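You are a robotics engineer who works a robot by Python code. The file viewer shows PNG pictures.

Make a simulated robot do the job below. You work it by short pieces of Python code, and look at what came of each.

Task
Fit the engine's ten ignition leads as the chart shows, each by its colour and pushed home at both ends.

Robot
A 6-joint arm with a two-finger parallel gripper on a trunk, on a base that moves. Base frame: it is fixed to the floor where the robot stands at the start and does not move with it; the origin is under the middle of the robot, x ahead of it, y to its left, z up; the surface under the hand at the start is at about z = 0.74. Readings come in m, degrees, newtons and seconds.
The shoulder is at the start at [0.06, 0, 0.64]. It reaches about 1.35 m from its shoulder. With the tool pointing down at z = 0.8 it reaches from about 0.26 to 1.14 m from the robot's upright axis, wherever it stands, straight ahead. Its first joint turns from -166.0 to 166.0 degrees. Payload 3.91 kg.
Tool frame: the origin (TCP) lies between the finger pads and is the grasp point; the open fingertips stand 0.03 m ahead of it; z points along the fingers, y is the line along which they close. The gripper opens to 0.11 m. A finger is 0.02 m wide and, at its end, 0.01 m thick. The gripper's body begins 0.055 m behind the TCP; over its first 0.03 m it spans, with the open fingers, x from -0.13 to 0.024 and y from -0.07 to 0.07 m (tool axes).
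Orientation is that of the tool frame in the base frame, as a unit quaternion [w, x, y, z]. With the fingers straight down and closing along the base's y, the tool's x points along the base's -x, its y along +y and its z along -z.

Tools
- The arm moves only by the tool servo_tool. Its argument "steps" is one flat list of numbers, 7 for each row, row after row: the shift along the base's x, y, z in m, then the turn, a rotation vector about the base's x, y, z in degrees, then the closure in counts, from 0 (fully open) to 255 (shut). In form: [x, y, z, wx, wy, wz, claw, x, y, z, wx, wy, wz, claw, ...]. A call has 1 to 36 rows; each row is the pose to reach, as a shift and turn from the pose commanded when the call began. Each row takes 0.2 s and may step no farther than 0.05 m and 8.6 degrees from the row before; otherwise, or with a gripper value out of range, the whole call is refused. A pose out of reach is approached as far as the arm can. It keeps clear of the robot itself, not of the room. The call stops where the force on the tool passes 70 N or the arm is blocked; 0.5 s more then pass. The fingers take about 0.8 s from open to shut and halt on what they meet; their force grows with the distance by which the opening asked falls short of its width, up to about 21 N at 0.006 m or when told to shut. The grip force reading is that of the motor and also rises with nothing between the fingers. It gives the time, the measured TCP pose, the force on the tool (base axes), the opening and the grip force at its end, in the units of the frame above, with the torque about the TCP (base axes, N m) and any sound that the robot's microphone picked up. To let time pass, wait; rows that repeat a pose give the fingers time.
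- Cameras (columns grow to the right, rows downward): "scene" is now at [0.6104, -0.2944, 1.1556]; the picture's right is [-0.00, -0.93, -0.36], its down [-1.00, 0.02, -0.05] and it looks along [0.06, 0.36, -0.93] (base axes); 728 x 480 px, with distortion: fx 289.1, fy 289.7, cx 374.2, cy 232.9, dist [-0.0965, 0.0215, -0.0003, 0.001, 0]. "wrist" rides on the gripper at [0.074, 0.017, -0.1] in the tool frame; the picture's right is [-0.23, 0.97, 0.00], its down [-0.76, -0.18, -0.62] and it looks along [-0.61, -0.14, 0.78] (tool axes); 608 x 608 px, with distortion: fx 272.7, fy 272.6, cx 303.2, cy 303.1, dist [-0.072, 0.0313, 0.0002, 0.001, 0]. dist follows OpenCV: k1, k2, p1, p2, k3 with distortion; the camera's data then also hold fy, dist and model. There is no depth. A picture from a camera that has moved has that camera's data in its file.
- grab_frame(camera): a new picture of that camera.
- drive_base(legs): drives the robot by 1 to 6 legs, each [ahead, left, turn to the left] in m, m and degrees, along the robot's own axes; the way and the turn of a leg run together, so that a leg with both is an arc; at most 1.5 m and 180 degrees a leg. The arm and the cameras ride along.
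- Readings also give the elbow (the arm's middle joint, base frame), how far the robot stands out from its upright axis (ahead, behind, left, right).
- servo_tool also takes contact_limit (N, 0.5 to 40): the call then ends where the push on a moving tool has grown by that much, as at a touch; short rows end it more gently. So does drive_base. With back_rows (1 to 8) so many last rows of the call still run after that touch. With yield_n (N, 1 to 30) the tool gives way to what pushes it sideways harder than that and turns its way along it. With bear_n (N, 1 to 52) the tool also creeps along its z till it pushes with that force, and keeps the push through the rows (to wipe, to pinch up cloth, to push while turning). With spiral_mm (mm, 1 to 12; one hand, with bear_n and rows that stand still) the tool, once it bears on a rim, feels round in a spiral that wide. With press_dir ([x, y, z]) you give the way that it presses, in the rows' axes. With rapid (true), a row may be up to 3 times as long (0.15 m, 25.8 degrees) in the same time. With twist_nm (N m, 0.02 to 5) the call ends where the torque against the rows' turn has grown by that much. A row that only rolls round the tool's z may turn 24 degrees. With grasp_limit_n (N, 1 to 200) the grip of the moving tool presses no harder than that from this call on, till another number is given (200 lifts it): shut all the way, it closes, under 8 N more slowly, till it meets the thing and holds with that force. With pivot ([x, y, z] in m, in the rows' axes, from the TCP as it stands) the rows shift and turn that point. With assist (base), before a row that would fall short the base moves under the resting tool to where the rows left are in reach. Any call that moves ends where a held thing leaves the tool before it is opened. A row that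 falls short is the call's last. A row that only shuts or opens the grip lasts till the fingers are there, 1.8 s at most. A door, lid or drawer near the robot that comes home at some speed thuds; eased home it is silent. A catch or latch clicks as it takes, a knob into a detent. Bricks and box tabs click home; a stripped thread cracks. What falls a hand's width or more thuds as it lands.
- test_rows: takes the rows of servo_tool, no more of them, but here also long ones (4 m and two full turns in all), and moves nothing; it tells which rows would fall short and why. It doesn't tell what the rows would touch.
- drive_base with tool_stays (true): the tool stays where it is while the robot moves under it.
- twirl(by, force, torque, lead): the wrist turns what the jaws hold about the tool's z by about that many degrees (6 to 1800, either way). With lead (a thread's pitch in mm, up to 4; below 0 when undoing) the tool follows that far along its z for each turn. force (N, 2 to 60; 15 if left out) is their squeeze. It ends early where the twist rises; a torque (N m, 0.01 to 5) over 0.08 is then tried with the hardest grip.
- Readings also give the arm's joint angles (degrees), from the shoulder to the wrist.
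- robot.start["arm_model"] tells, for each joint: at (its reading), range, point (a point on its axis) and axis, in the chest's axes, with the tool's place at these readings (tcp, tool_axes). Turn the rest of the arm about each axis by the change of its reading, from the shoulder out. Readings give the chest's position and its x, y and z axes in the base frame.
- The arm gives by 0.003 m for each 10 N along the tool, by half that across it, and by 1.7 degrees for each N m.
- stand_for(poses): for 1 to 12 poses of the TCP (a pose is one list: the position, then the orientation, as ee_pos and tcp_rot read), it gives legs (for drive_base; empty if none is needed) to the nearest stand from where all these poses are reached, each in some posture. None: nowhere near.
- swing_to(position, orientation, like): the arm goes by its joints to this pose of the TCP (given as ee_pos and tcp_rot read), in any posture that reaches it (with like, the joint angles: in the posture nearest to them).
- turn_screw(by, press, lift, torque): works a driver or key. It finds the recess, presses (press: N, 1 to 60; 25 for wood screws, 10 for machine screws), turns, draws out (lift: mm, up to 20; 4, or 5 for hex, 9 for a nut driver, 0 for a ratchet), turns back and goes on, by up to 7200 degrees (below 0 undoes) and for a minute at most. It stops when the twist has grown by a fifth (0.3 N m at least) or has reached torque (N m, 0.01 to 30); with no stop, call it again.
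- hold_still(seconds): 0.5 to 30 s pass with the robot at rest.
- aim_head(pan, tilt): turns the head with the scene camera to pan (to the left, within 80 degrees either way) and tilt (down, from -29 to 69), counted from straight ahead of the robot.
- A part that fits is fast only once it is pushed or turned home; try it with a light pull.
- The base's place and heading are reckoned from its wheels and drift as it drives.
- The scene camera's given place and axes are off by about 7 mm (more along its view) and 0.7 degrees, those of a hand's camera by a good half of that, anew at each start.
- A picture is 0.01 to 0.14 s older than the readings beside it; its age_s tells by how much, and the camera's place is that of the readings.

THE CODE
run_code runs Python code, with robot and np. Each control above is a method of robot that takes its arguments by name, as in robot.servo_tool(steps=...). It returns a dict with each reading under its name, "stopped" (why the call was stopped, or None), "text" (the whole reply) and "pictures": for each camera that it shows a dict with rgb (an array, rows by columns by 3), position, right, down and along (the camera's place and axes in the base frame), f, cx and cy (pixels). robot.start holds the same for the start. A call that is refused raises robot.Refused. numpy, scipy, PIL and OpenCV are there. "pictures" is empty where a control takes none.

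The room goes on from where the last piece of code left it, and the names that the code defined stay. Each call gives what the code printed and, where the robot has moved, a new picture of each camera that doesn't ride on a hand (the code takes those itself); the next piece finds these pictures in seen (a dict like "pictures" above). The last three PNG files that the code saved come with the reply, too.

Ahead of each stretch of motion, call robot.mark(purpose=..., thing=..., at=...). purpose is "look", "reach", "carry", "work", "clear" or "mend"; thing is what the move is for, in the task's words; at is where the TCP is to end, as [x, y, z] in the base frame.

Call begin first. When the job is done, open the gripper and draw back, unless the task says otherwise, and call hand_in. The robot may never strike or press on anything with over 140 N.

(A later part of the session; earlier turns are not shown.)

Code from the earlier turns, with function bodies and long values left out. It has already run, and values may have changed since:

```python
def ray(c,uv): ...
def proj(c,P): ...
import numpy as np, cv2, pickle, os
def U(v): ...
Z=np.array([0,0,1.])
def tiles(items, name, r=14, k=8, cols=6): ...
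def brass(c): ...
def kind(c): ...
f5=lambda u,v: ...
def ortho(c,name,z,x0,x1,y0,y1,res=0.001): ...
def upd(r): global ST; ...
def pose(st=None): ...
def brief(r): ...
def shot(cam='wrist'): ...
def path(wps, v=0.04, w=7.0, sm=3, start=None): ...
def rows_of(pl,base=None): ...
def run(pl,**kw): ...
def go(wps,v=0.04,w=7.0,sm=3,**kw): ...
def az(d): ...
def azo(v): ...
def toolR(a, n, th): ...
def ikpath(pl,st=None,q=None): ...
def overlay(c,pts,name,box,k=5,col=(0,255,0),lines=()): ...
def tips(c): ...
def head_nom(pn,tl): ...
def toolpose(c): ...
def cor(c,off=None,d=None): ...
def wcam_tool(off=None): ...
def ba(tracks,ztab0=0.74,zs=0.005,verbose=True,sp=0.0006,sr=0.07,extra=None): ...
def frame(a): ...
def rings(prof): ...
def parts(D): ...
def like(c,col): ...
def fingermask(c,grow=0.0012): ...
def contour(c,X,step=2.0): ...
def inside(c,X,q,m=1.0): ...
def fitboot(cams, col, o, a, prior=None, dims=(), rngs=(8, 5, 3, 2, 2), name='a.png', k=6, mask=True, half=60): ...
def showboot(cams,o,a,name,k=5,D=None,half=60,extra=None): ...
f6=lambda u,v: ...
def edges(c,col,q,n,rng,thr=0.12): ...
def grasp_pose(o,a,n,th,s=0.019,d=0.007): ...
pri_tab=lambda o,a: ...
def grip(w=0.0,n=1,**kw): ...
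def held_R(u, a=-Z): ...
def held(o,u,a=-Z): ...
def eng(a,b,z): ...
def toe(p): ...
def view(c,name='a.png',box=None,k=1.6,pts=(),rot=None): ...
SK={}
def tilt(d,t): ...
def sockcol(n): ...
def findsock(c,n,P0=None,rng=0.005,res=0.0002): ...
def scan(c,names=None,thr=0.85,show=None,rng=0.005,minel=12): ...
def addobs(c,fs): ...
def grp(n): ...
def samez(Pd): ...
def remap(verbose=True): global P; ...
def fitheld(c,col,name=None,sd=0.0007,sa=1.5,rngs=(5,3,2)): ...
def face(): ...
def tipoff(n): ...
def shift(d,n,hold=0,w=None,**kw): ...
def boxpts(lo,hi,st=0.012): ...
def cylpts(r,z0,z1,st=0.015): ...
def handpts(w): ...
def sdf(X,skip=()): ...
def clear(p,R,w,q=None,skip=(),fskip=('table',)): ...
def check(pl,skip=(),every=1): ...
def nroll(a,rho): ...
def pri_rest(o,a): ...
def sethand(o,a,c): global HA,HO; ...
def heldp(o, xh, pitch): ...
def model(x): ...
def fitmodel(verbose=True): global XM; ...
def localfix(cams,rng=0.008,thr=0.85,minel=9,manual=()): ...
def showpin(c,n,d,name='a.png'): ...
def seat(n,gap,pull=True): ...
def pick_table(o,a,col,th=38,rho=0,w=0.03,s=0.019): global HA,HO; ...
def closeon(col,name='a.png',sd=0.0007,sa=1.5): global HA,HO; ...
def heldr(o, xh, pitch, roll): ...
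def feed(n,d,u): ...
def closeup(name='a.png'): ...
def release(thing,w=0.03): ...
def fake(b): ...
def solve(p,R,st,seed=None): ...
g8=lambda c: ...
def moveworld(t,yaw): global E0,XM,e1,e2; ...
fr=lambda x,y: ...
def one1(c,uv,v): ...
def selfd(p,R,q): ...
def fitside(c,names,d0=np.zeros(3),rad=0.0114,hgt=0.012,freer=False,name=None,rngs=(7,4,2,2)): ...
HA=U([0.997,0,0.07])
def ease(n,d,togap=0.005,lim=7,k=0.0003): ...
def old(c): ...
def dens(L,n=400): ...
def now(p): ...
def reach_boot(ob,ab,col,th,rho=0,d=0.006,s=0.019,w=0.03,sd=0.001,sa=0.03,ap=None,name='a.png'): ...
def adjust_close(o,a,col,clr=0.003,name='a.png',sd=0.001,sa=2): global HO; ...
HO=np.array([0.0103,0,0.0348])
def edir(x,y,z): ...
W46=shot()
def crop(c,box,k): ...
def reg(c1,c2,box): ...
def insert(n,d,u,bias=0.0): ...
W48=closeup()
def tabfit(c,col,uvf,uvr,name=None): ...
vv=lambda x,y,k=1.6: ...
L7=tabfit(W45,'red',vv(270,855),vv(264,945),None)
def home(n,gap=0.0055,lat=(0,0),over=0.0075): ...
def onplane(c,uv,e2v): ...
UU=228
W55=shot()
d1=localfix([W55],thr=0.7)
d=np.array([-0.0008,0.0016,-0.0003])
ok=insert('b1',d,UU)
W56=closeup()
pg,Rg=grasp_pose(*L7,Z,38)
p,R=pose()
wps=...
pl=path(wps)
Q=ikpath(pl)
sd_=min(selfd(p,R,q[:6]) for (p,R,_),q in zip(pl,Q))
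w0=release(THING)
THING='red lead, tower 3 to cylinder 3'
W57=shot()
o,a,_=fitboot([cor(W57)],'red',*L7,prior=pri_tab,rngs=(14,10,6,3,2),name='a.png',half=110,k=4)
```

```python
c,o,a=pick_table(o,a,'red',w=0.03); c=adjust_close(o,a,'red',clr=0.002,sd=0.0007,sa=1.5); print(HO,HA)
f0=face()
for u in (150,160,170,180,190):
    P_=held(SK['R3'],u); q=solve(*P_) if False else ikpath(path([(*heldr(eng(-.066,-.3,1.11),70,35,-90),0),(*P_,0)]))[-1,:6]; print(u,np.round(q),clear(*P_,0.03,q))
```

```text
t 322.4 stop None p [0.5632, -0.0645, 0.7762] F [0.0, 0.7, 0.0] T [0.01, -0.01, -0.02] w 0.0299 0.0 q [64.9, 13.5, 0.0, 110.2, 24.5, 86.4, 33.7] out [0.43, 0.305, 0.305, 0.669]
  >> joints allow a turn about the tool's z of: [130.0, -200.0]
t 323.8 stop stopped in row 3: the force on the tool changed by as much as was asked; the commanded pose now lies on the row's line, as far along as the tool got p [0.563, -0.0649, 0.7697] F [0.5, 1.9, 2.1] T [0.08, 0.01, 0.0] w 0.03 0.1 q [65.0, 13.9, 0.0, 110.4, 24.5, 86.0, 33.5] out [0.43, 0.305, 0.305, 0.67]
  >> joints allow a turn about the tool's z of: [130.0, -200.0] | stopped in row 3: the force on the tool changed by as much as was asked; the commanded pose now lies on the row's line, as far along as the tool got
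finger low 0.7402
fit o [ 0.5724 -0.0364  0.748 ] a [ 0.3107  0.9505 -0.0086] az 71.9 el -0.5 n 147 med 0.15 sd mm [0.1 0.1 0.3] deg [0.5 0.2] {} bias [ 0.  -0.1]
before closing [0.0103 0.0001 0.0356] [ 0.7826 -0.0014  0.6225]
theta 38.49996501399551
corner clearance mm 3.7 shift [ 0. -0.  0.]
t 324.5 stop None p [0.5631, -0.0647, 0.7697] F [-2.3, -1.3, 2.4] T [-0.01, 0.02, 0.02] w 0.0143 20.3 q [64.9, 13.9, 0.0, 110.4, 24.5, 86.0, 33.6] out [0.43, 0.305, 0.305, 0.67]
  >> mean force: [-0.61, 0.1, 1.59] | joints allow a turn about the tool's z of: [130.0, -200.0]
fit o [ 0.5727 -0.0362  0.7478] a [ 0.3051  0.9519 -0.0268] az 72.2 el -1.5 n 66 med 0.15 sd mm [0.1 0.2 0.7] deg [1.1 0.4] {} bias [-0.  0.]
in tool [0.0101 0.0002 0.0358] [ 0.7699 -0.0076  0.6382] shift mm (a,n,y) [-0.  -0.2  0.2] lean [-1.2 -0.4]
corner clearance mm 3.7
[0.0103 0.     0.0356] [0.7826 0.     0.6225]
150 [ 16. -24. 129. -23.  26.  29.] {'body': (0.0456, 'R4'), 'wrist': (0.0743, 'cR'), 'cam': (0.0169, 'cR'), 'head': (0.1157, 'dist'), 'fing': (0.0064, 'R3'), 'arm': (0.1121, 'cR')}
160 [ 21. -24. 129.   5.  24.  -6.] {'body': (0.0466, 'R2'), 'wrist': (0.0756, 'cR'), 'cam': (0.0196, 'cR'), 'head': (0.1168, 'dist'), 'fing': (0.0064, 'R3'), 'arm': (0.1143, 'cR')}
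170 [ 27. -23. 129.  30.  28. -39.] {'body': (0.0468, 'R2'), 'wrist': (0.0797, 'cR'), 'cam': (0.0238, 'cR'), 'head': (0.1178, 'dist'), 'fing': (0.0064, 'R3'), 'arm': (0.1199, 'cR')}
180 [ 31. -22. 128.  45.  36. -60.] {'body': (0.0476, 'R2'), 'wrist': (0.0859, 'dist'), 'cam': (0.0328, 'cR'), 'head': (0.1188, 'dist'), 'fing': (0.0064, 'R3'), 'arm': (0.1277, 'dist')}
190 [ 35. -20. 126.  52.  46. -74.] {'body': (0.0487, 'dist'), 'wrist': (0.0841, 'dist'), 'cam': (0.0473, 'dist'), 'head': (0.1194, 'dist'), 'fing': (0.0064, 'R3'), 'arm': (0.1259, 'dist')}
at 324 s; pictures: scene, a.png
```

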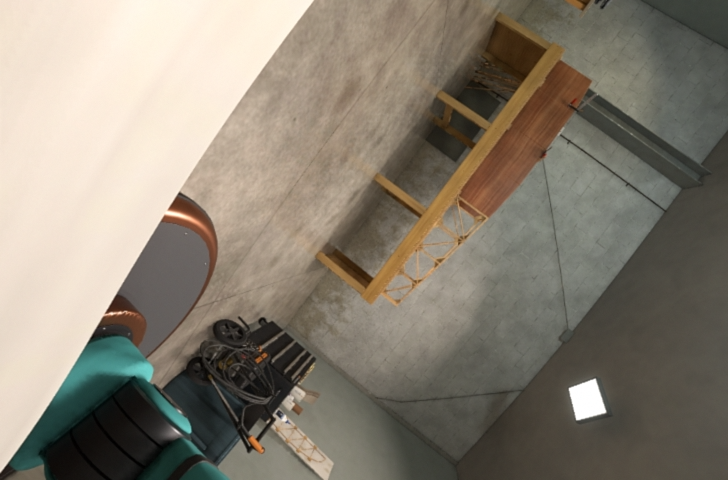

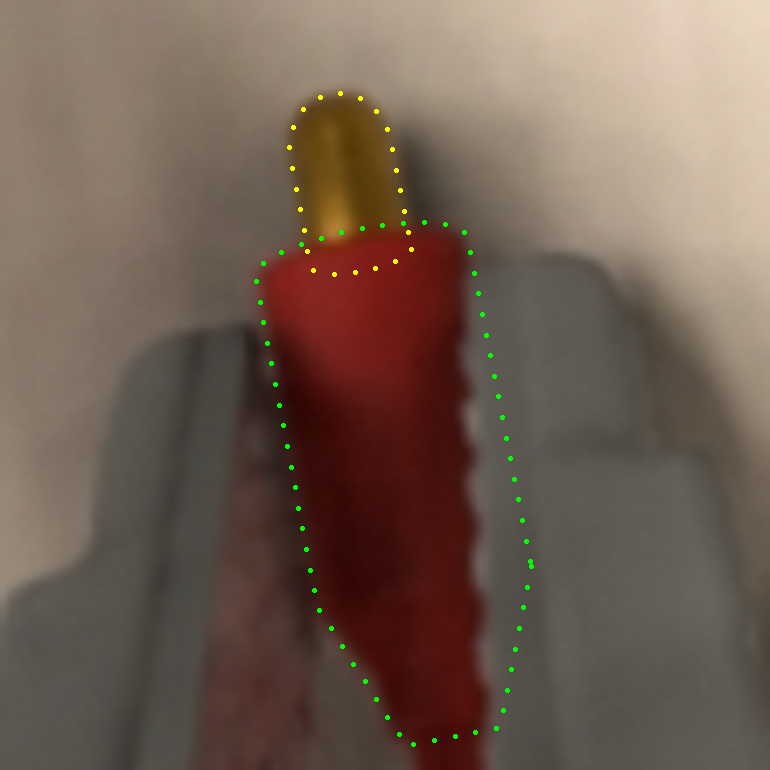

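```python
UU=158
wps=[(*heldr(f0+0.03*Z,72,0,-3),0),(*heldr(eng(-.095,-.37,.87),71,0,-38),0),(*heldr(eng(-.08,-.37,1.0),70,10,-80),0),(*heldr(eng(-.068,-.30,1.10),69,33,-90),0),(*heldr(eng(-.066,-.21,1.12),68,46,-90),0)]
pl=path(wps); check(pl); Q=ikpath(pl); sd_=min(selfd(p,R,q[:6]) for (p,R,_),q in zip(pl,Q)); print(sd_); assert sd_>0.025
robot.mark(purpose='carry',thing=THING,at=held(SK['R3']+0.045*Z,UU)[0].tolist())
r=run(pl); W58=shot(); S58=shot('scene'); view(W58,'a.png')
```

```text
rows 20 clear {'body': (0.0682, 'table', 0), 'wrist': (0.1064, 'table', 0), 'cam': (0.079, 'rcov', 0), 'head': (0.0215, 'table', 0), 'fing': (0.0694, 'rcov', 1), 'arm': (0.1475, 'rheads', 0)} | joint room [86.0, 68.0, 36.0, 90.0, 25.0, 137.0] ikerr 0.0000 max step 5.0 q end [63.0, -16.0, 109.0, 63.0, 72.0, -34.0]
0.057
t 329.1 stop None p [0.6185, 0.0579, 1.1431] F [-0.5, 0.7, -0.4] T [0.04, -0.02, 0.01] w 0.0144 20.7 q [63.6, -16.1, 0.0, 109.7, 63.5, 71.6, -34.0] out [0.469, 0.305, 0.305, 0.531]
  >> joints allow a turn about the tool's z of: [200.0, -130.0]
at 331 s; pictures: scene, a.png
```

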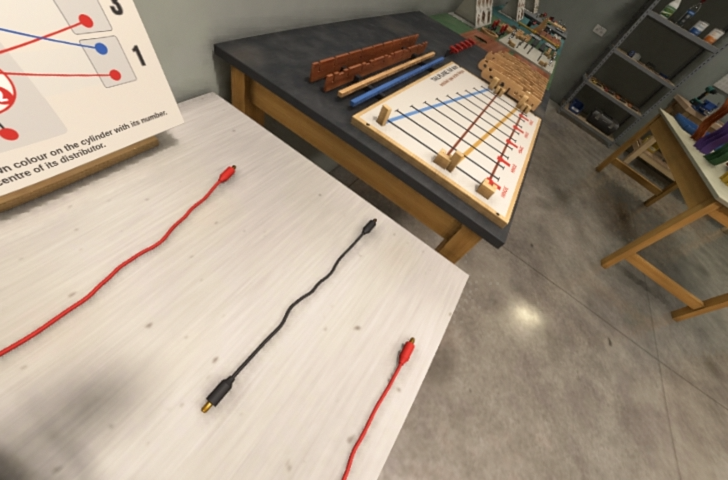

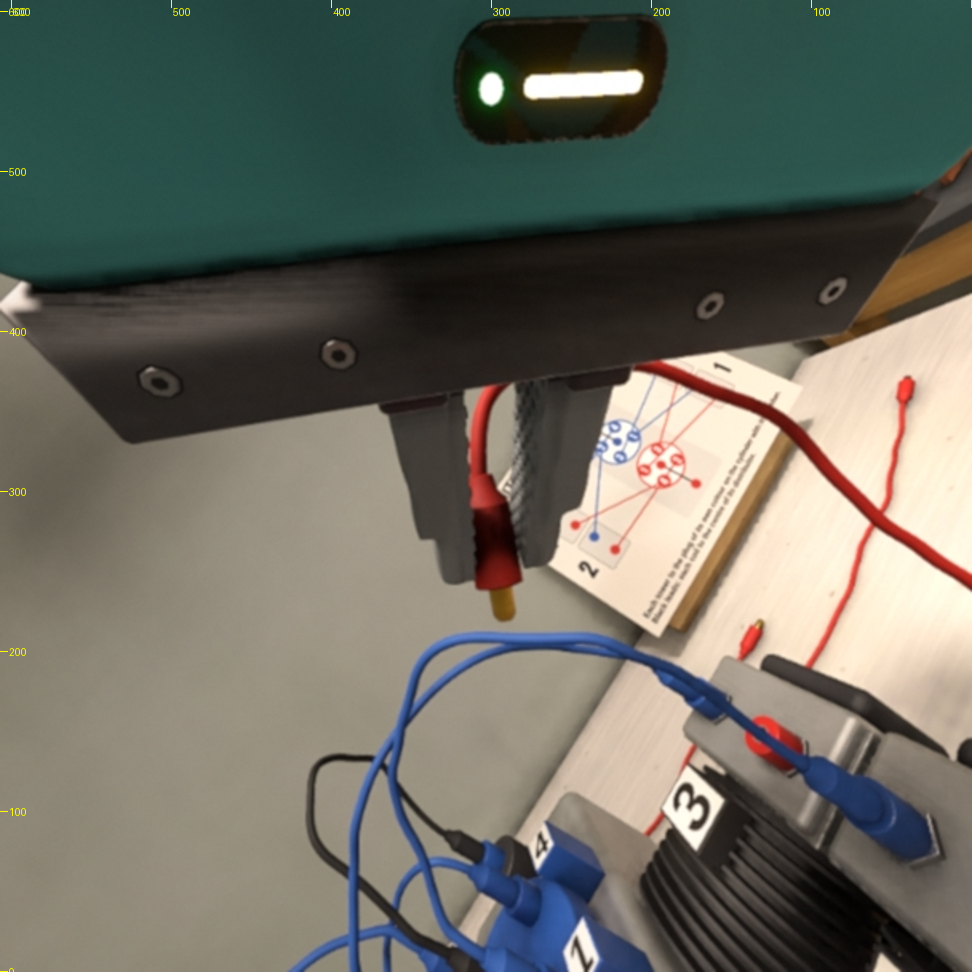

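```python
def onvplane(c,uv,A,B):
    dv=ray(c,uv); dv=dv[1] if isinstance(dv,tuple) else dv
    n=U(np.cross(B-A,Z)); return c['position']+dv*((A-c['position'])@n)/(dv@n)
for xy in [(800,765),(720,700),(600,640),(470,637),(420,665),(392,770),(410,850),(450,935)]: print(toe(onvplane(cor(W58),vv(*xy),SK['B1'],SK['b1'])))
wps=[(*heldr(eng(-.06,-.13,1.10),68,55,-90),0),(*heldr(eng(-.046,-.06,1.035),68,75,-90),0),(*held(SK['R3']+0.045*Z,UU),0)]
pl=path(wps,v=0.03); r=run(pl); W59=shot(); S59=shot('scene')
d=localfix([W59]); ho,ha=fitheld(W59,'red',name='c.png'); view(W59,'a.png')
```

```text
[-0.0365 -0.2167  0.9529]
[-0.0378 -0.2201  1.0057]
[-0.0348 -0.2124  1.0659]
[-0.0229 -0.1825  1.1092]
[-0.0137 -0.1591  1.1181]
[ 0.0082 -0.1038  1.0958]
[ 0.023  -0.0665  1.0596]
[ 0.0378 -0.0291  1.0068]
t 336.5 stop None p [0.7171, 0.24, 1.0191] F [-1.3, 0.2, -0.6] T [0.02, -0.03, -0.03] w 0.0144 20.8 q [20.8, -24.7, 0.0, 124.7, 0.0, 28.8, -0.2] out [0.563, 0.305, 0.305, 0.305]
  >> joints allow a turn about the tool's z of: [170.0, -170.0]
{'R1': (0.94, [-0.8, -0.8]), 'R3': (0.94, [-0.4, -0.2]), 'Rc': (0.96, [-0.4, -0.6]), 'R2': (0.95, [-0.4, -0.6]), 'r3': (0.87, [-0.2, -0.2])}
true minus read, mm [0.  0.7 0.3] sd [0.3 0.2 0.3] rot [ 0.01  0.   -0.02] res [0.3 0.6 0.1 0.3 0.1]
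fit o [0.7372 0.2323 0.9887] a [ 0.0132 -0.0148 -0.9998] az 311.6 el -88.9 n 66 med 0.17 sd mm [0.6 0.4 0.2] deg [0.6 1.1] {} bias [-0.5 -0.3]
in tool [0.0102 0.0002 0.0358] [ 0.7677 -0.0098  0.6408] shift mm (a,n,y) [ 0.1 -0.2  0.2] lean [-1.4 -0.6]
at 338 s; pictures: scene, c.png, a.png
```

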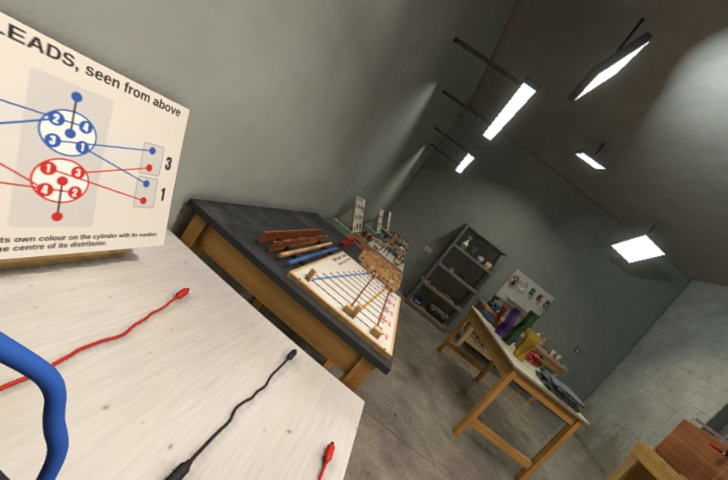

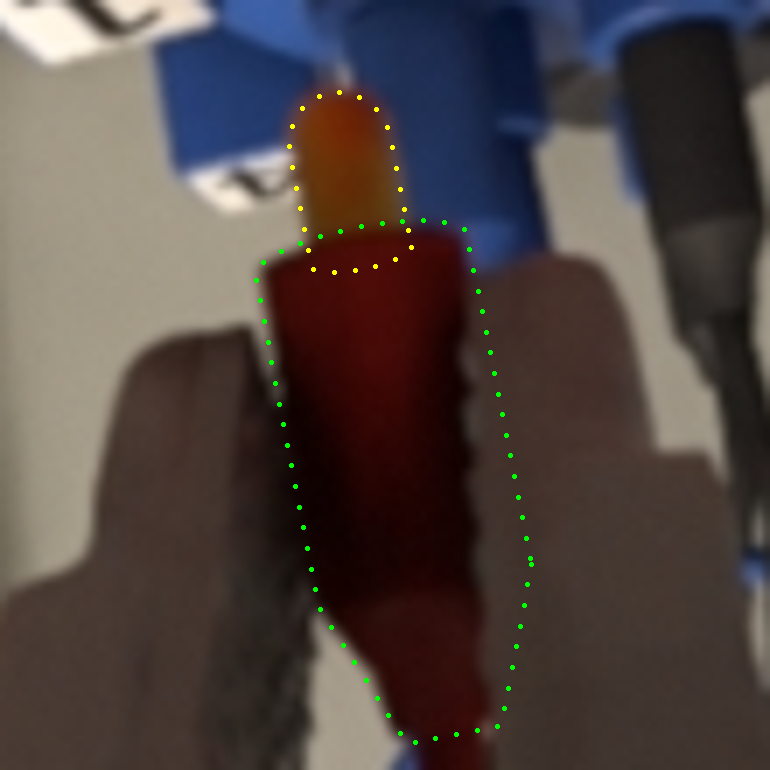

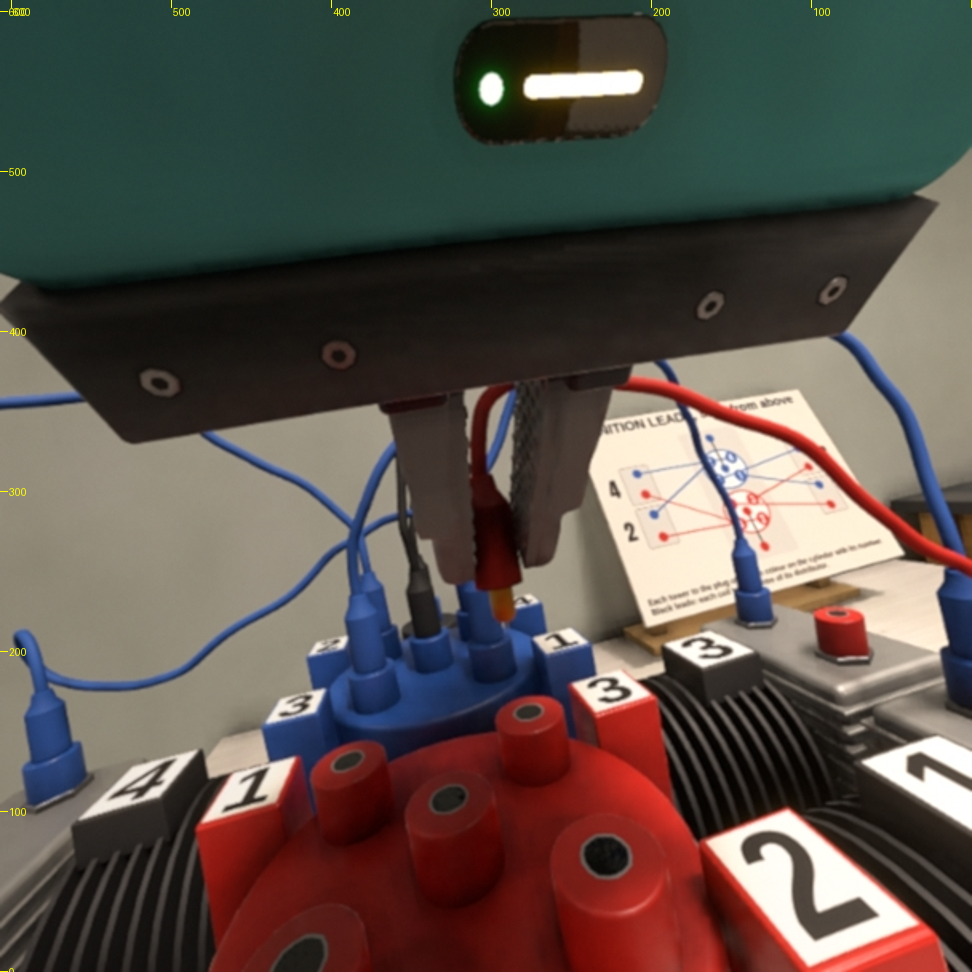

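```python
d=np.array([0.0002,0.0004,0.0002])
ok=insert('R3',d,UU); print(ok); W60=closeup(); S60=shot('scene')
```

```text
t 339.7 stop None p [0.7185, 0.2381, 0.992] F [-0.2, -0.3, -0.3] T [0.02, 0.01, 0.0] w 0.0144 21.2 q [20.8, -24.4, 0.0, 127.5, -0.5, 25.3, 0.7] out [0.563, 0.305, 0.305, 0.305]
  >> joints allow a turn about the tool's z of: [170.0, -170.0]
t 341.3 stop stopped in row 3: the force on the tool changed by as much as was asked; the commanded pose now lies on the row's line, as far along as the tool got p [0.7169, 0.2391, 0.9852] F [-3.9, -1.4, -0.3] T [0.04, 0.13, -0.04] w 0.0143 20.5 q [20.8, -24.2, 0.0, 128.1, -0.9, 24.8, 1.0] out [0.563, 0.305, 0.305, 0.305]
  >> joints allow a turn about the tool's z of: [170.0, -170.0] | stopped in row 3: the force on the tool changed by as much as was asked; the commanded pose now lies on the row's line, as far along as the tool got
gap mm 11.1
t 342.3 stop None p [0.7171, 0.238, 0.9794] F [1.1, -0.9, 4.0] T [-0.03, -0.13, 0.0] w 0.0143 21.5 q [20.8, -24.3, 0.0, 128.7, -0.7, 23.8, 0.9] out [0.562, 0.305, 0.305, 0.305]
  >> joints allow a turn about the tool's z of: [170.0, -170.0]
lat [-0.001  -0.0003] gap mm 5.5
t 343.6 stop None p [0.7159, 0.2381, 0.9749] F [2.0, 0.9, 14.2] T [-0.15, -0.42, 0.05] w 0.0143 21.6 q [20.9, -24.3, 0.0, 129.6, -0.1, 22.1, 0.3] out [0.562, 0.305, 0.305, 0.305]
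  >> joints allow a turn about the tool's z of: [170.0, -170.0] | heard: snap
t 344.8 stop None p [0.7177, 0.2386, 0.9745] F [-2.8, 0.5, -5.7] T [0.11, 0.18, 0.01] w 0.0143 20.6 q [20.8, -24.0, 0.0, 128.9, -0.7, 24.0, 0.9] out [0.563, 0.305, 0.305, 0.305]
  >> mean force: [-2.88, 0.97, -5.11] | joints allow a turn about the tool's z of: [170.0, -170.0]
rose mm -0.4
True
at 345 s; pictures: scene, a.png
```

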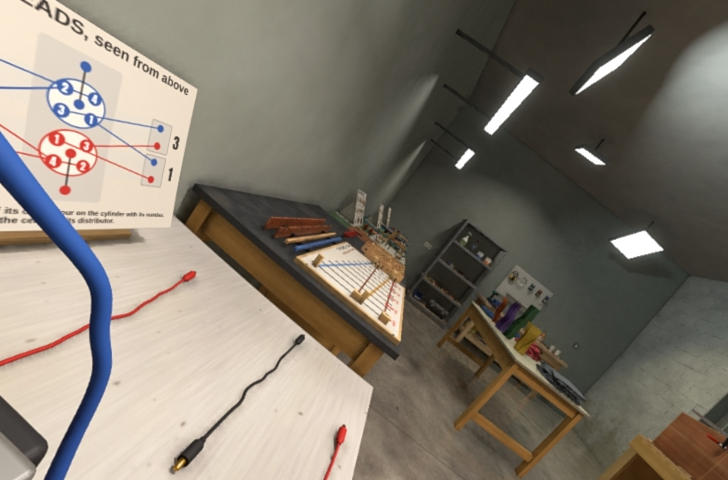

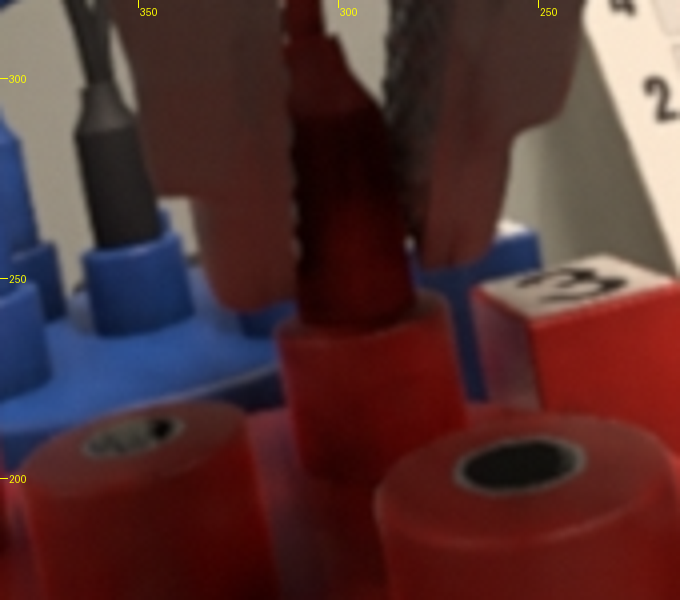

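```python
def arch(A,B,top):
    # rough polyline of a standing cable between two sockets
    t=np.linspace(0,1,21); s=(1-np.cos(np.pi*t))/2; return np.array([A+(B-A)*k+Z*(0.036+(top-(A[2]+(B[2]-A[2])*k)-0.036)*np.sin(np.pi*tt)) for k,tt in zip(s,t)])
ARCH={'B1':np.array([eng(*x) for x in [(-.0365,-.2167,.953),(-.038,-.22,1.005),(-.036,-.217,1.035),(-.035,-.212,1.066),(-.03,-.2,1.09),(-.023,-.1825,1.109),(-.014,-.159,1.118),(-.003,-.13,1.11),(.008,-.104,1.096),(.023,-.0665,1.06),(.038,-.029,1.007)]]),
 'B3':arch(SK['B3'],SK['b3'],1.09),'B2':arch(SK['B2'],SK['b2'],1.11),'Bc':arch(SK['Bc'],SK['cB'],1.11)}
def cabd(pl,skip=()):
    best={}
    for i,(p,R,w) in enumerate(pl):
        hp=handpts(max(w,0.015))
        for k,X in hp.items():
            Y=p+X@R.T
            for n,A in ARCH.items():
                if n in skip: continue
                dmin=np.sqrt(((Y[:,None]-A[None])**2).sum(2).min())
                if dmin<best.get(n,(9,))[0]: best[n]=(round(dmin,3),k,i)
    print('cables',best)
RHO=15
ab=edir(0,-np.cos(np.radians(67)),-np.sin(np.radians(67))); ob=eng(-0.064,-0.321,0.777)
pg,Rg=grasp_pose(ob,ab,nroll(ab,RHO),30,d=0.006)
p,R=pose(); w0=(p-0.04*R[:,2]+[0,0,0.02],R,0.03)
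wps=[w0,(eng(-.14,-.11,1.04),toolR(az(178),Z,-45),0.03),(eng(-.15,-.28,1.0),toolR(az(208),Z,-42),0.032),(eng(-.10,-.365,.90),toolR(az(228),Z,-38),0.032),(pg-0.05*Rg[:,2],Rg,0.032,0.03)]
pl=path(wps); check(pl); cabd(pl); Q=ikpath(pl); sd_=min(selfd(p,R,q[:6]) for (p,R,_),q in zip(pl,Q)); print(sd_)
```

```text
rows 17 clear {'body': (0.0583, 'R4', 0), 'wrist': (0.0866, 'cR', 0), 'cam': (0.0304, 'cR', 0), 'head': (0.0986, 'b1', 16), 'fing': (-0.0034, 'R3', 0), 'arm': (0.1261, 'cR', 0)} | joint room [96.0, 55.0, 19.0, 120.0, 28.0, 36.0] ikerr 0.0001 max step 18.0 q end [66.0, 8.0, 109.0, 34.0, 83.0, -136.0]
cables {'B1': (np.float64(0.057), 'head', 0), 'B3': (np.float64(0.086), 'fing', 0), 'B2': (np.float64(0.141), 'fing', 0), 'Bc': (np.float64(0.105), 'fing', 0)}
0.038
at 345 s; pictures: none, as the robot has not moved
```

```python
w0=release(THING); wps[0]=w0
robot.mark(purpose='reach',thing='free end of the red lead from tower 3',at=pg.tolist())
r=run(path(wps)); W61=shot(); view(W61,'a.png')
```

```text
t 345.8 stop None p [0.7179, 0.2388, 0.9744] F [-0.3, -0.2, 1.6] T [0.0, 0.01, -0.02] w 0.0305 0.1 q [20.8, -24.0, 0.0, 128.9, -0.8, 24.0, 1.0] out [0.566, 0.305, 0.305, 0.305]
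  >> mean force: [0.07, -0.28, 0.1] | joints allow a turn about the tool's z of: [170.0, -170.0]
t 349.7 stop None p [0.5783, -0.0685, 0.852] F [-1.2, 0.2, -0.3] T [0.01, -0.03, 0.01] w 0.0312 0.1 q [66.9, 7.9, 0.0, 109.0, 34.5, 83.9, -135.8] out [0.476, 0.305, 0.305, 0.647]
  >> joints allow a turn about the tool's z of: [300.0, -30.0]
at 350 s; pictures: scene, a.png
```

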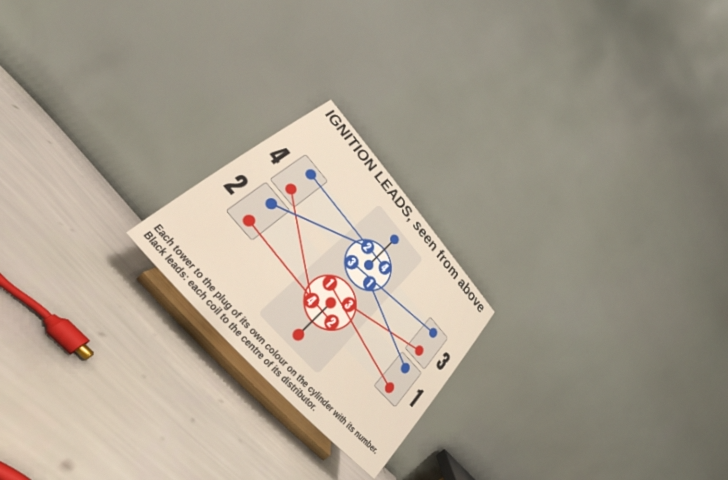

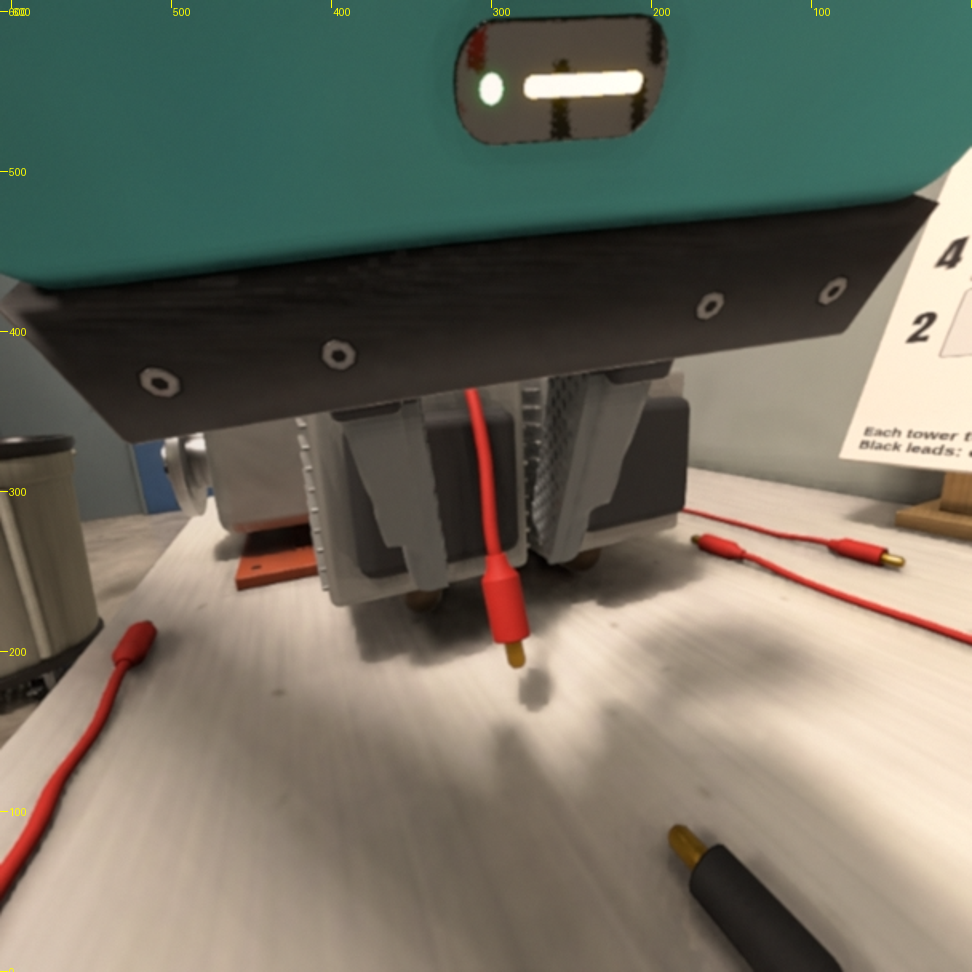

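```python
cc=cor(W61); print(proj(cc,ob),vv(511,638))
res=[]
for ev in(-.31,-.321,-.332):
    o0=onplane(cc,vv(511,638),ev); a0=U(o0-onplane(cc,vv(497,555),ev+0.013))
    o1,a1,_=fitboot([cc],'red',o0,a0,prior=lambda o,a:[*((o-o0)/0.02),*((a-a0)/0.3)],rngs=(8,5,3,2,2),name='b.png',half=50,k=8); print(toe(o1)); res.append((o1,a1))
```

```text
[296.5056 205.4488] (288.625, 209.25)
fit o [ 0.6157 -0.0378  0.7768] a [-0.1262 -0.3607 -0.9241] az 250.7 el -67.5 n 113 med 0.47 sd mm [2.8 2.6 2.5] deg [2.5 2.3] {} bias [ 1.1 -0.2]
[-0.0569 -0.3206  0.7768]
fit o [ 0.6147 -0.0388  0.7778] a [-0.1177 -0.3502 -0.9292] az 251.4 el -68.3 n 114 med 0.49 sd mm [2.8 2.6 2.5] deg [2.5 2.2] {} bias [ 1.  -0.3]
[-0.0576 -0.3219  0.7778]
fit o [ 0.6141 -0.0394  0.7783] a [-0.1122 -0.3444 -0.9321] az 252.0 el -68.8 n 114 med 0.48 sd mm [2.8 2.6 2.5] deg [2.5 2.2] {} bias [ 0.9 -0.3]
[-0.0579 -0.3226  0.7783]
at 350 s; pictures: b.png
```

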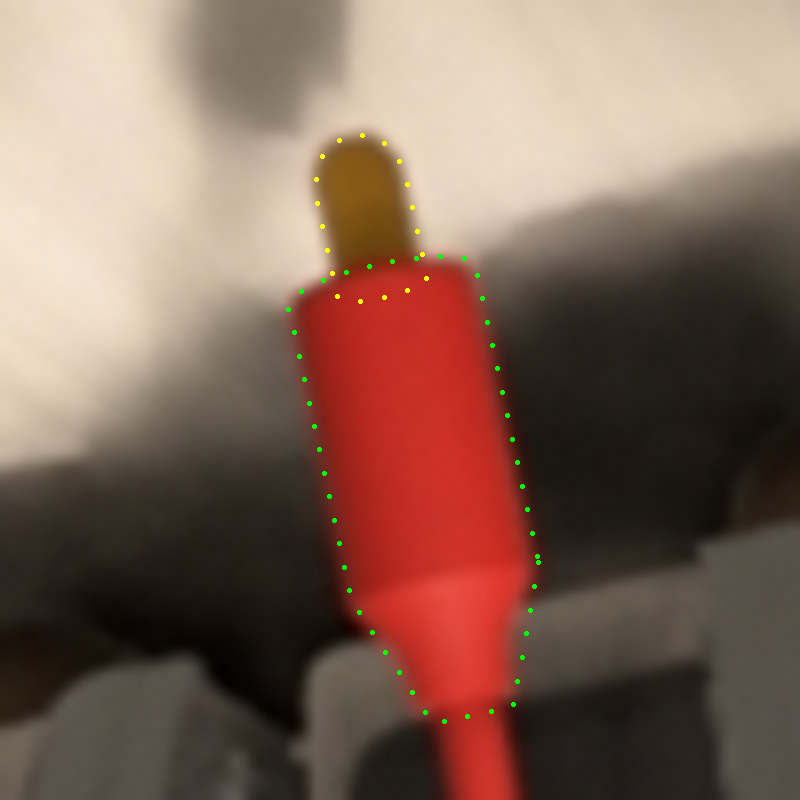

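```python
ob,ab=res[0]
c,o,a=reach_boot(ob,ab,'red',th=30,rho=RHO,sd=0.003,name='b.png'); W62=c
o2,a2,_=fitboot([cor(W62),cor(W61)],'red',o,a,rngs=(4,3,2),name='c.png',half=60,k=5)
p,R=toolpose(W62); print((o-p)@R,(o2-p)@R,a@R,a2@R)
```

```text
rows 7 clear {'body': (0.064, 'rcov', 6), 'wrist': (0.1093, 'rcov', 6), 'cam': (0.0788, 'table', 6), 'head': (0.0613, 'b1', 6), 'fing': (0.0307, 'rcov', 6), 'arm': (0.1372, 'rheads', 6)} | joint room [98.0, 92.0, 35.0, 129.0, 32.0, 35.0] ikerr 0.0001 max step 1.0 q end [63.0, 9.0, 112.0, 35.0, 79.0, -137.0]
self 0.042
t 350.7 stop None p [0.5968, -0.0576, 0.8242] F [-0.8, 0.0, 0.5] T [-0.01, -0.01, -0.01] w 0.0312 0.1 q [64.7, 8.8, 0.0, 110.9, 34.7, 80.7, -136.6] out [0.495, 0.305, 0.305, 0.637]
  >> joints allow a turn about the tool's z of: [310.0, -30.0]
t 351.9 stop None p [0.6049, -0.0478, 0.8092] F [-0.4, 0.4, 0.4] T [0.01, -0.03, 0.03] w 0.0312 0.0 q [63.7, 9.1, 0.0, 112.4, 35.6, 79.2, -136.9] out [0.503, 0.305, 0.305, 0.628]
  >> joints allow a turn about the tool's z of: [310.0, -30.0]
fit o [ 0.614  -0.0403  0.7779] a [-0.0947 -0.3193 -0.9429] az 253.5 el -70.5 n 154 med 0.24 sd mm [0.8 0.8 0.5] deg [0.8 0.7] {} bias [ 0.2 -0.2]
before closing [ 0.0108 -0.0004  0.0316] [ 0.8396 -0.0049  0.5432]
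theta 32.90279990413473
fit o [ 0.6163 -0.0378  0.7765] a [-0.098  -0.3203 -0.9422] az 253.0 el -70.4 n 263 med 0.37 sd mm [0.6 0.6 0.4] deg [1.  0.8] {} bias [ 0.6  0.2  0.8 -0.1]
[ 0.0108 -0.0004  0.0316] [ 0.0091 -0.0008  0.0349] [ 0.8396 -0.0049  0.5432] [ 0.8411 -0.0028  0.5409]
at 352 s; pictures: scene, b.png, c.png
```

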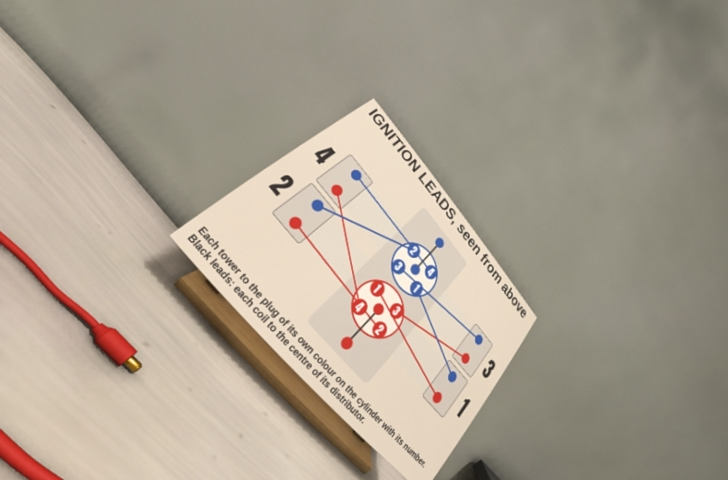

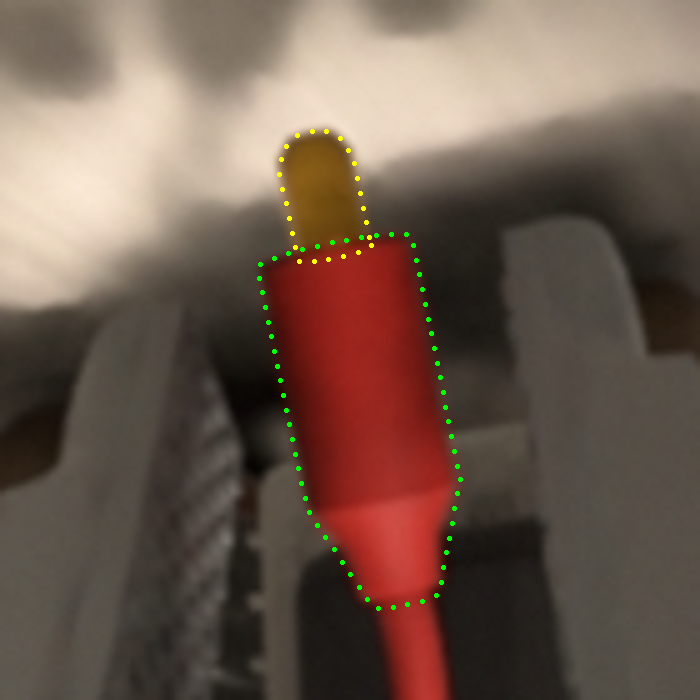

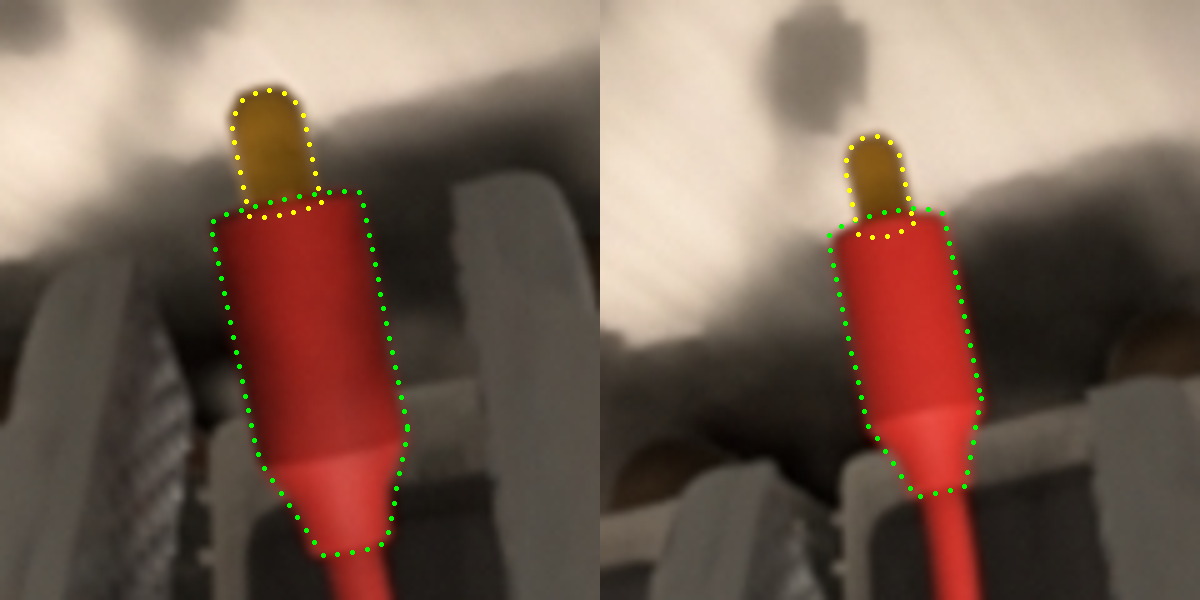

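```python
om=0.6*o+0.4*o2; sethand(om,a,W62)
c=adjust_close(om,a,'red',clr=0.0025,sd=0.0012); print(HO,HA)
UU=236; p,R=pose()
wps=[(p+0.07*Z-0.008*edir(0,1,0),R,0),(*heldp(eng(-.062,-.33,.97),238,65),0),(*heldp(eng(-.052,-.275,1.085),238,58),0),(*heldp(eng(-.01,-.245,1.11),242,62),0),(*heldp(eng(.022,-.228,1.04),240,80),0),(*held(SK['r3']+0.045*Z,UU),0)]
pl=path(wps,v=0.035); check(pl); cabd(pl); Q=ikpath(pl); sd_=min(selfd(p,R,q[:6]) for (p,R,_),q in zip(pl,Q)); print(sd_, clear(*held(SK['r3'],UU),0.03))
```

```text
before closing [ 0.0101 -0.0006  0.0329] [ 0.8396 -0.0049  0.5432]
theta 32.90279990413473
corner clearance mm 1.7 shift [0.1 0.3 0.8]
t 353.3 stop None p [0.6049, -0.047, 0.81] F [0.4, 0.2, -0.9] T [0.01, 0.02, 0.01] w 0.015 21.3 q [63.7, 9.1, 0.0, 112.4, 35.6, 79.4, -137.4] out [0.502, 0.305, 0.305, 0.628]
  >> mean force: [0.16, -0.01, 0.14] | joints allow a turn about the tool's z of: [310.0, -30.0]
fit o [ 0.6143 -0.0381  0.7778] a [-0.0987 -0.3047 -0.9473] az 252.0 el -71.3 n 65 med 0.18 sd mm [0.7 0.7 0.5] deg [1.2 1. ] {} bias [0.1 0. ]
in tool [0.0104 0.0002 0.0332] [0.8352 0.014  0.5498] shift mm (a,n,y) [-0.5 -0.   0.2] lean [-0.5  0.8]
corner clearance mm 2.0
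[0.0104 0.     0.0331] [0.8396 0.     0.5432]
rows 18 clear {'body': (0.066, 'rcov', 0), 'wrist': (0.1172, 'rcov', 0), 'cam': (0.0901, 'table', 0), 'head': (0.0642, 'b1', 0), 'fing': (0.0262, 'b1', 17), 'arm': (0.1445, 'rheads', 0)} | joint room [100.0, 86.0, 35.0, 113.0, 10.0, 35.0] ikerr 0.0001 max step 6.0 q end [55.0, 8.0, 100.0, 51.0, 98.0, -117.0]
cables {'B1': (np.float64(0.028), 'fing', 12), 'B3': (np.float64(0.044), 'fing', 16), 'B2': (np.float64(0.255), 'fing', 17), 'Bc': (np.float64(0.219), 'fing', 17)}
0.033 {'body': (0.0427, 'b1'), 'wrist': (0.1084, 'b1'), 'cam': (0.0836, 'rcov'), 'head': (0.0917, 'b3'), 'fing': (0.0053, 'r3')}
at 353 s; pictures: scene, a.png
```

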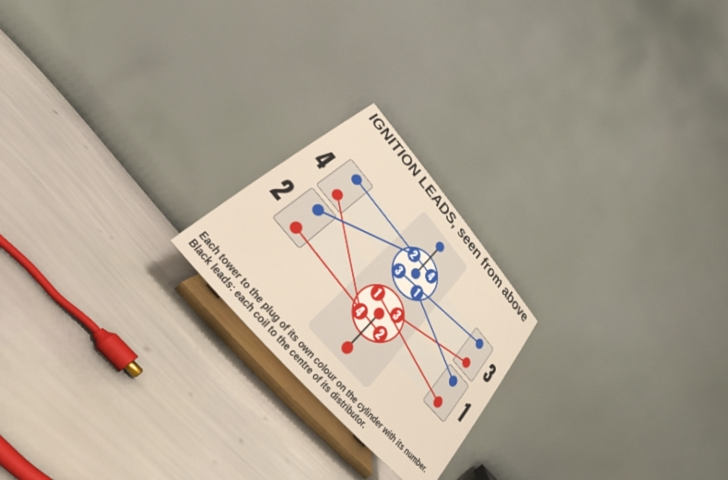

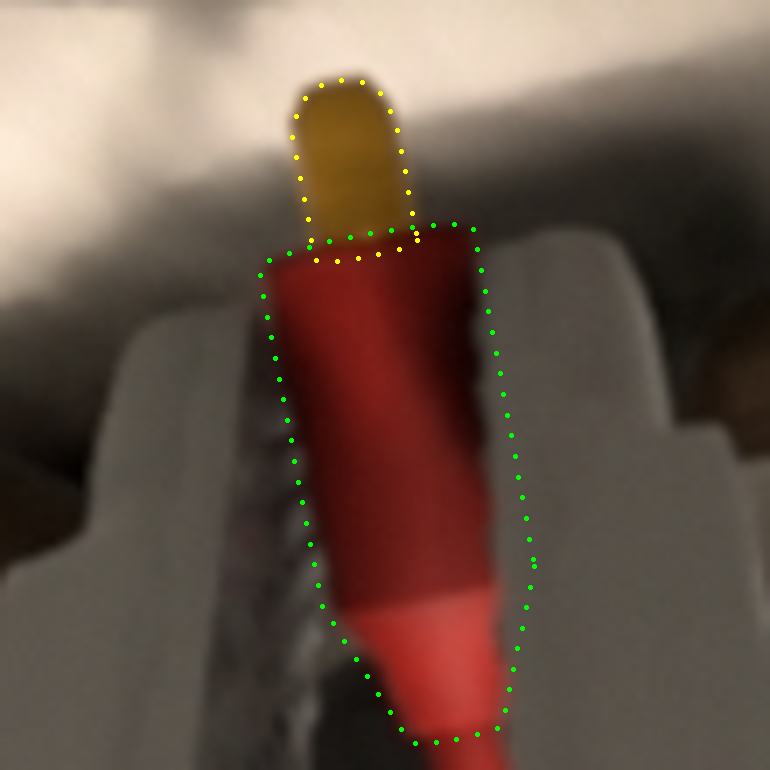

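```python
robot.mark(purpose='carry',thing=THING,at=pl[-1][0].tolist())
r=run(pl); W63=shot(); d1=localfix([W63],thr=0.7); ho,ha=fitheld(W63,'red',name='c.png'); view(W63,'a.png')
```

```text
t 357.4 stop None p [0.715, 0.0123, 0.9854] F [-0.7, -0.1, -0.8] T [-0.01, 0.04, -0.01] w 0.015 21.0 q [55.5, 8.1, 0.0, 99.4, 51.3, 98.4, -117.1] out [0.599, 0.305, 0.305, 0.614]
  >> joints allow a turn about the tool's z of: [290.0, -50.0]
{'r3': (0.87, [-0.2, 0.6])}
true minus read, mm [ 0.4 -0.4 -0.1] sd [1.5 1.7 1.1] rot [-0. -0. -0.] res [0.]
fit o [0.727  0.0308 0.9581] a [-0.0192 -0.0037 -0.9998] az 190.9 el -88.9 n 57 med 0.11 sd mm [0.5 0.5 0.2] deg [1.2 0.8] {} bias [-0.4 -0.4]
in tool [0.0108 0.0002 0.0334] [0.8451 0.0056 0.5346] shift mm (a,n,y) [0.5 0.  0.2] lean [0.6 0.3]
at 357 s; pictures: scene, c.png, a.png
```

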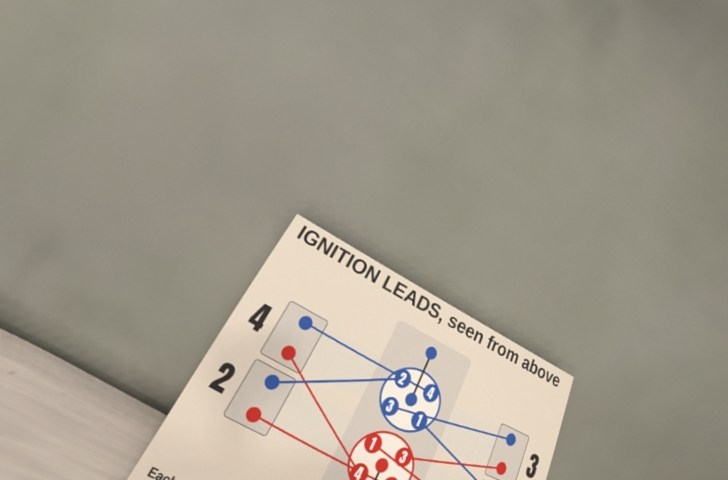

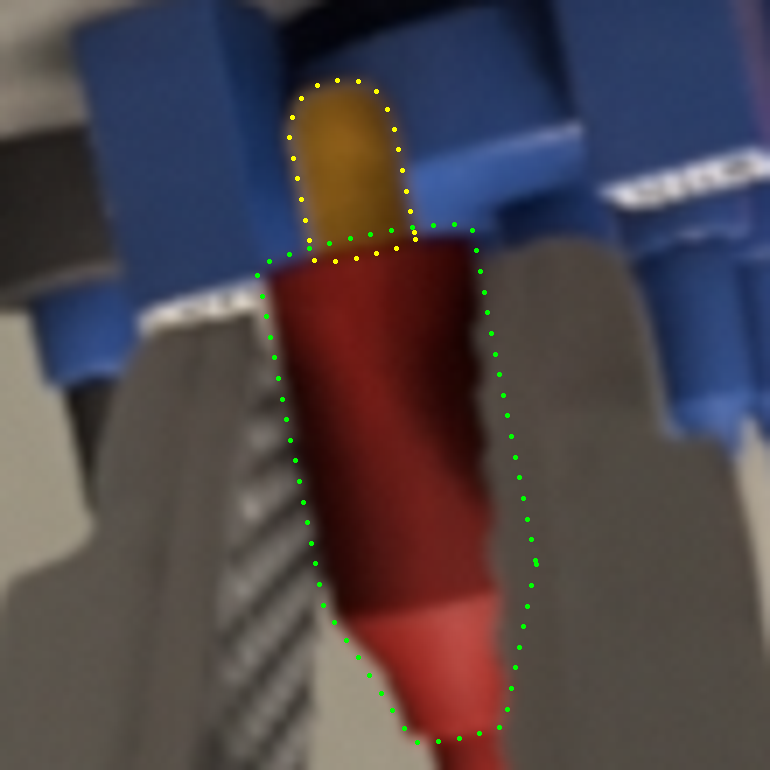

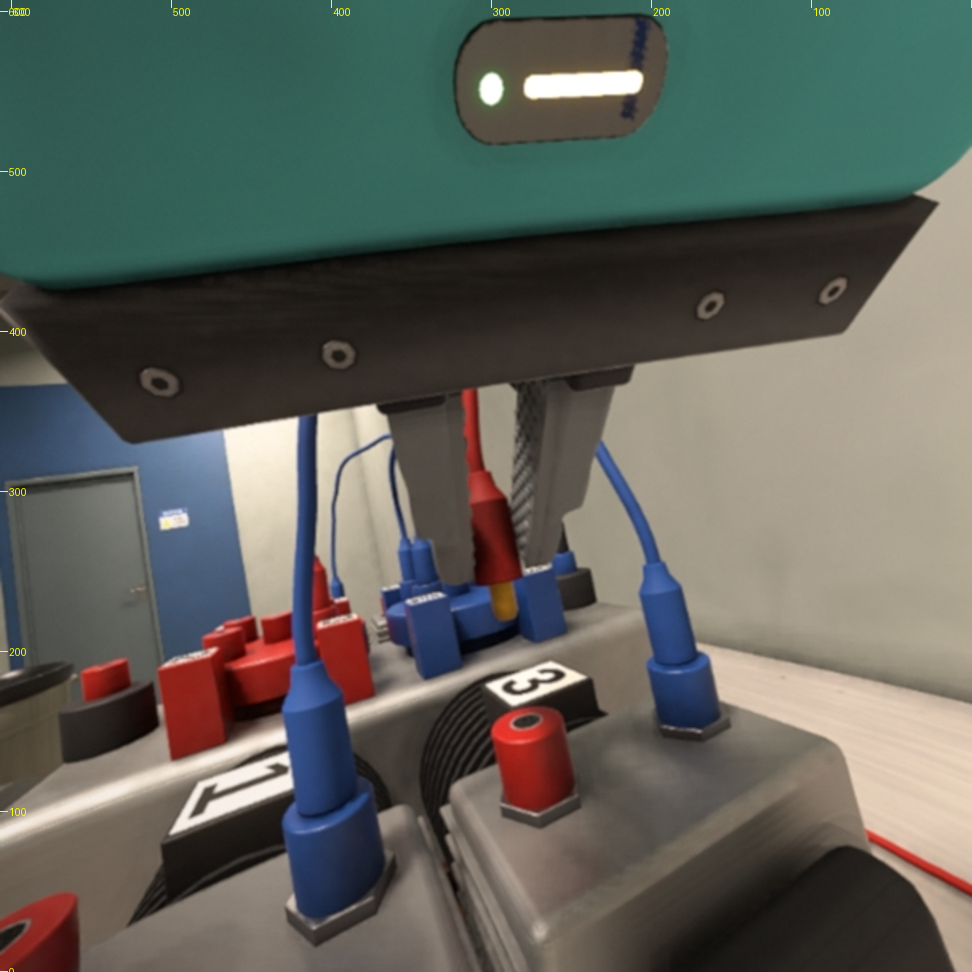

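```python
ds=fitside(W63,['r3','b1','b3'],d1,rad=0.0111,name='a.png')
print(fitside(W46,['b3','r3'],d1,rad=0.0111),fitside(W55,['b1','r1','r3'],d1,rad=0.0111))
for W_,n in((W48,'b3'),(W56,'b1')):
    p,R=toolpose(W_); print(n,(p+R@np.array([0.0107,0,0.034])-SK[n])*1e3)
```

```text
side fix mm [ 0.7 -1.2 -0.2] sd [0.1 0.2 0.2] bias 1.22 dr 0.0 n [65, 58, 41] med 0.57
side fix mm [-0.3 -0.8 -2.2] sd [0.1 0.2 0.1] bias 0.64 dr 0.0 n [66, 90] med 0.47
side fix mm [-0.7 -0.   0.1] sd [0.1 0.1 0.1] bias 1.51 dr 0.0 n [65, 91, 53] med 0.35
[-0.0003 -0.0008 -0.0022] [-0.0007 -0.      0.0001]
b3 [-1.4287 -2.282   1.2485]
b1 [ 0.4889 -1.64    0.5418]
at 357 s; pictures: a.png
```

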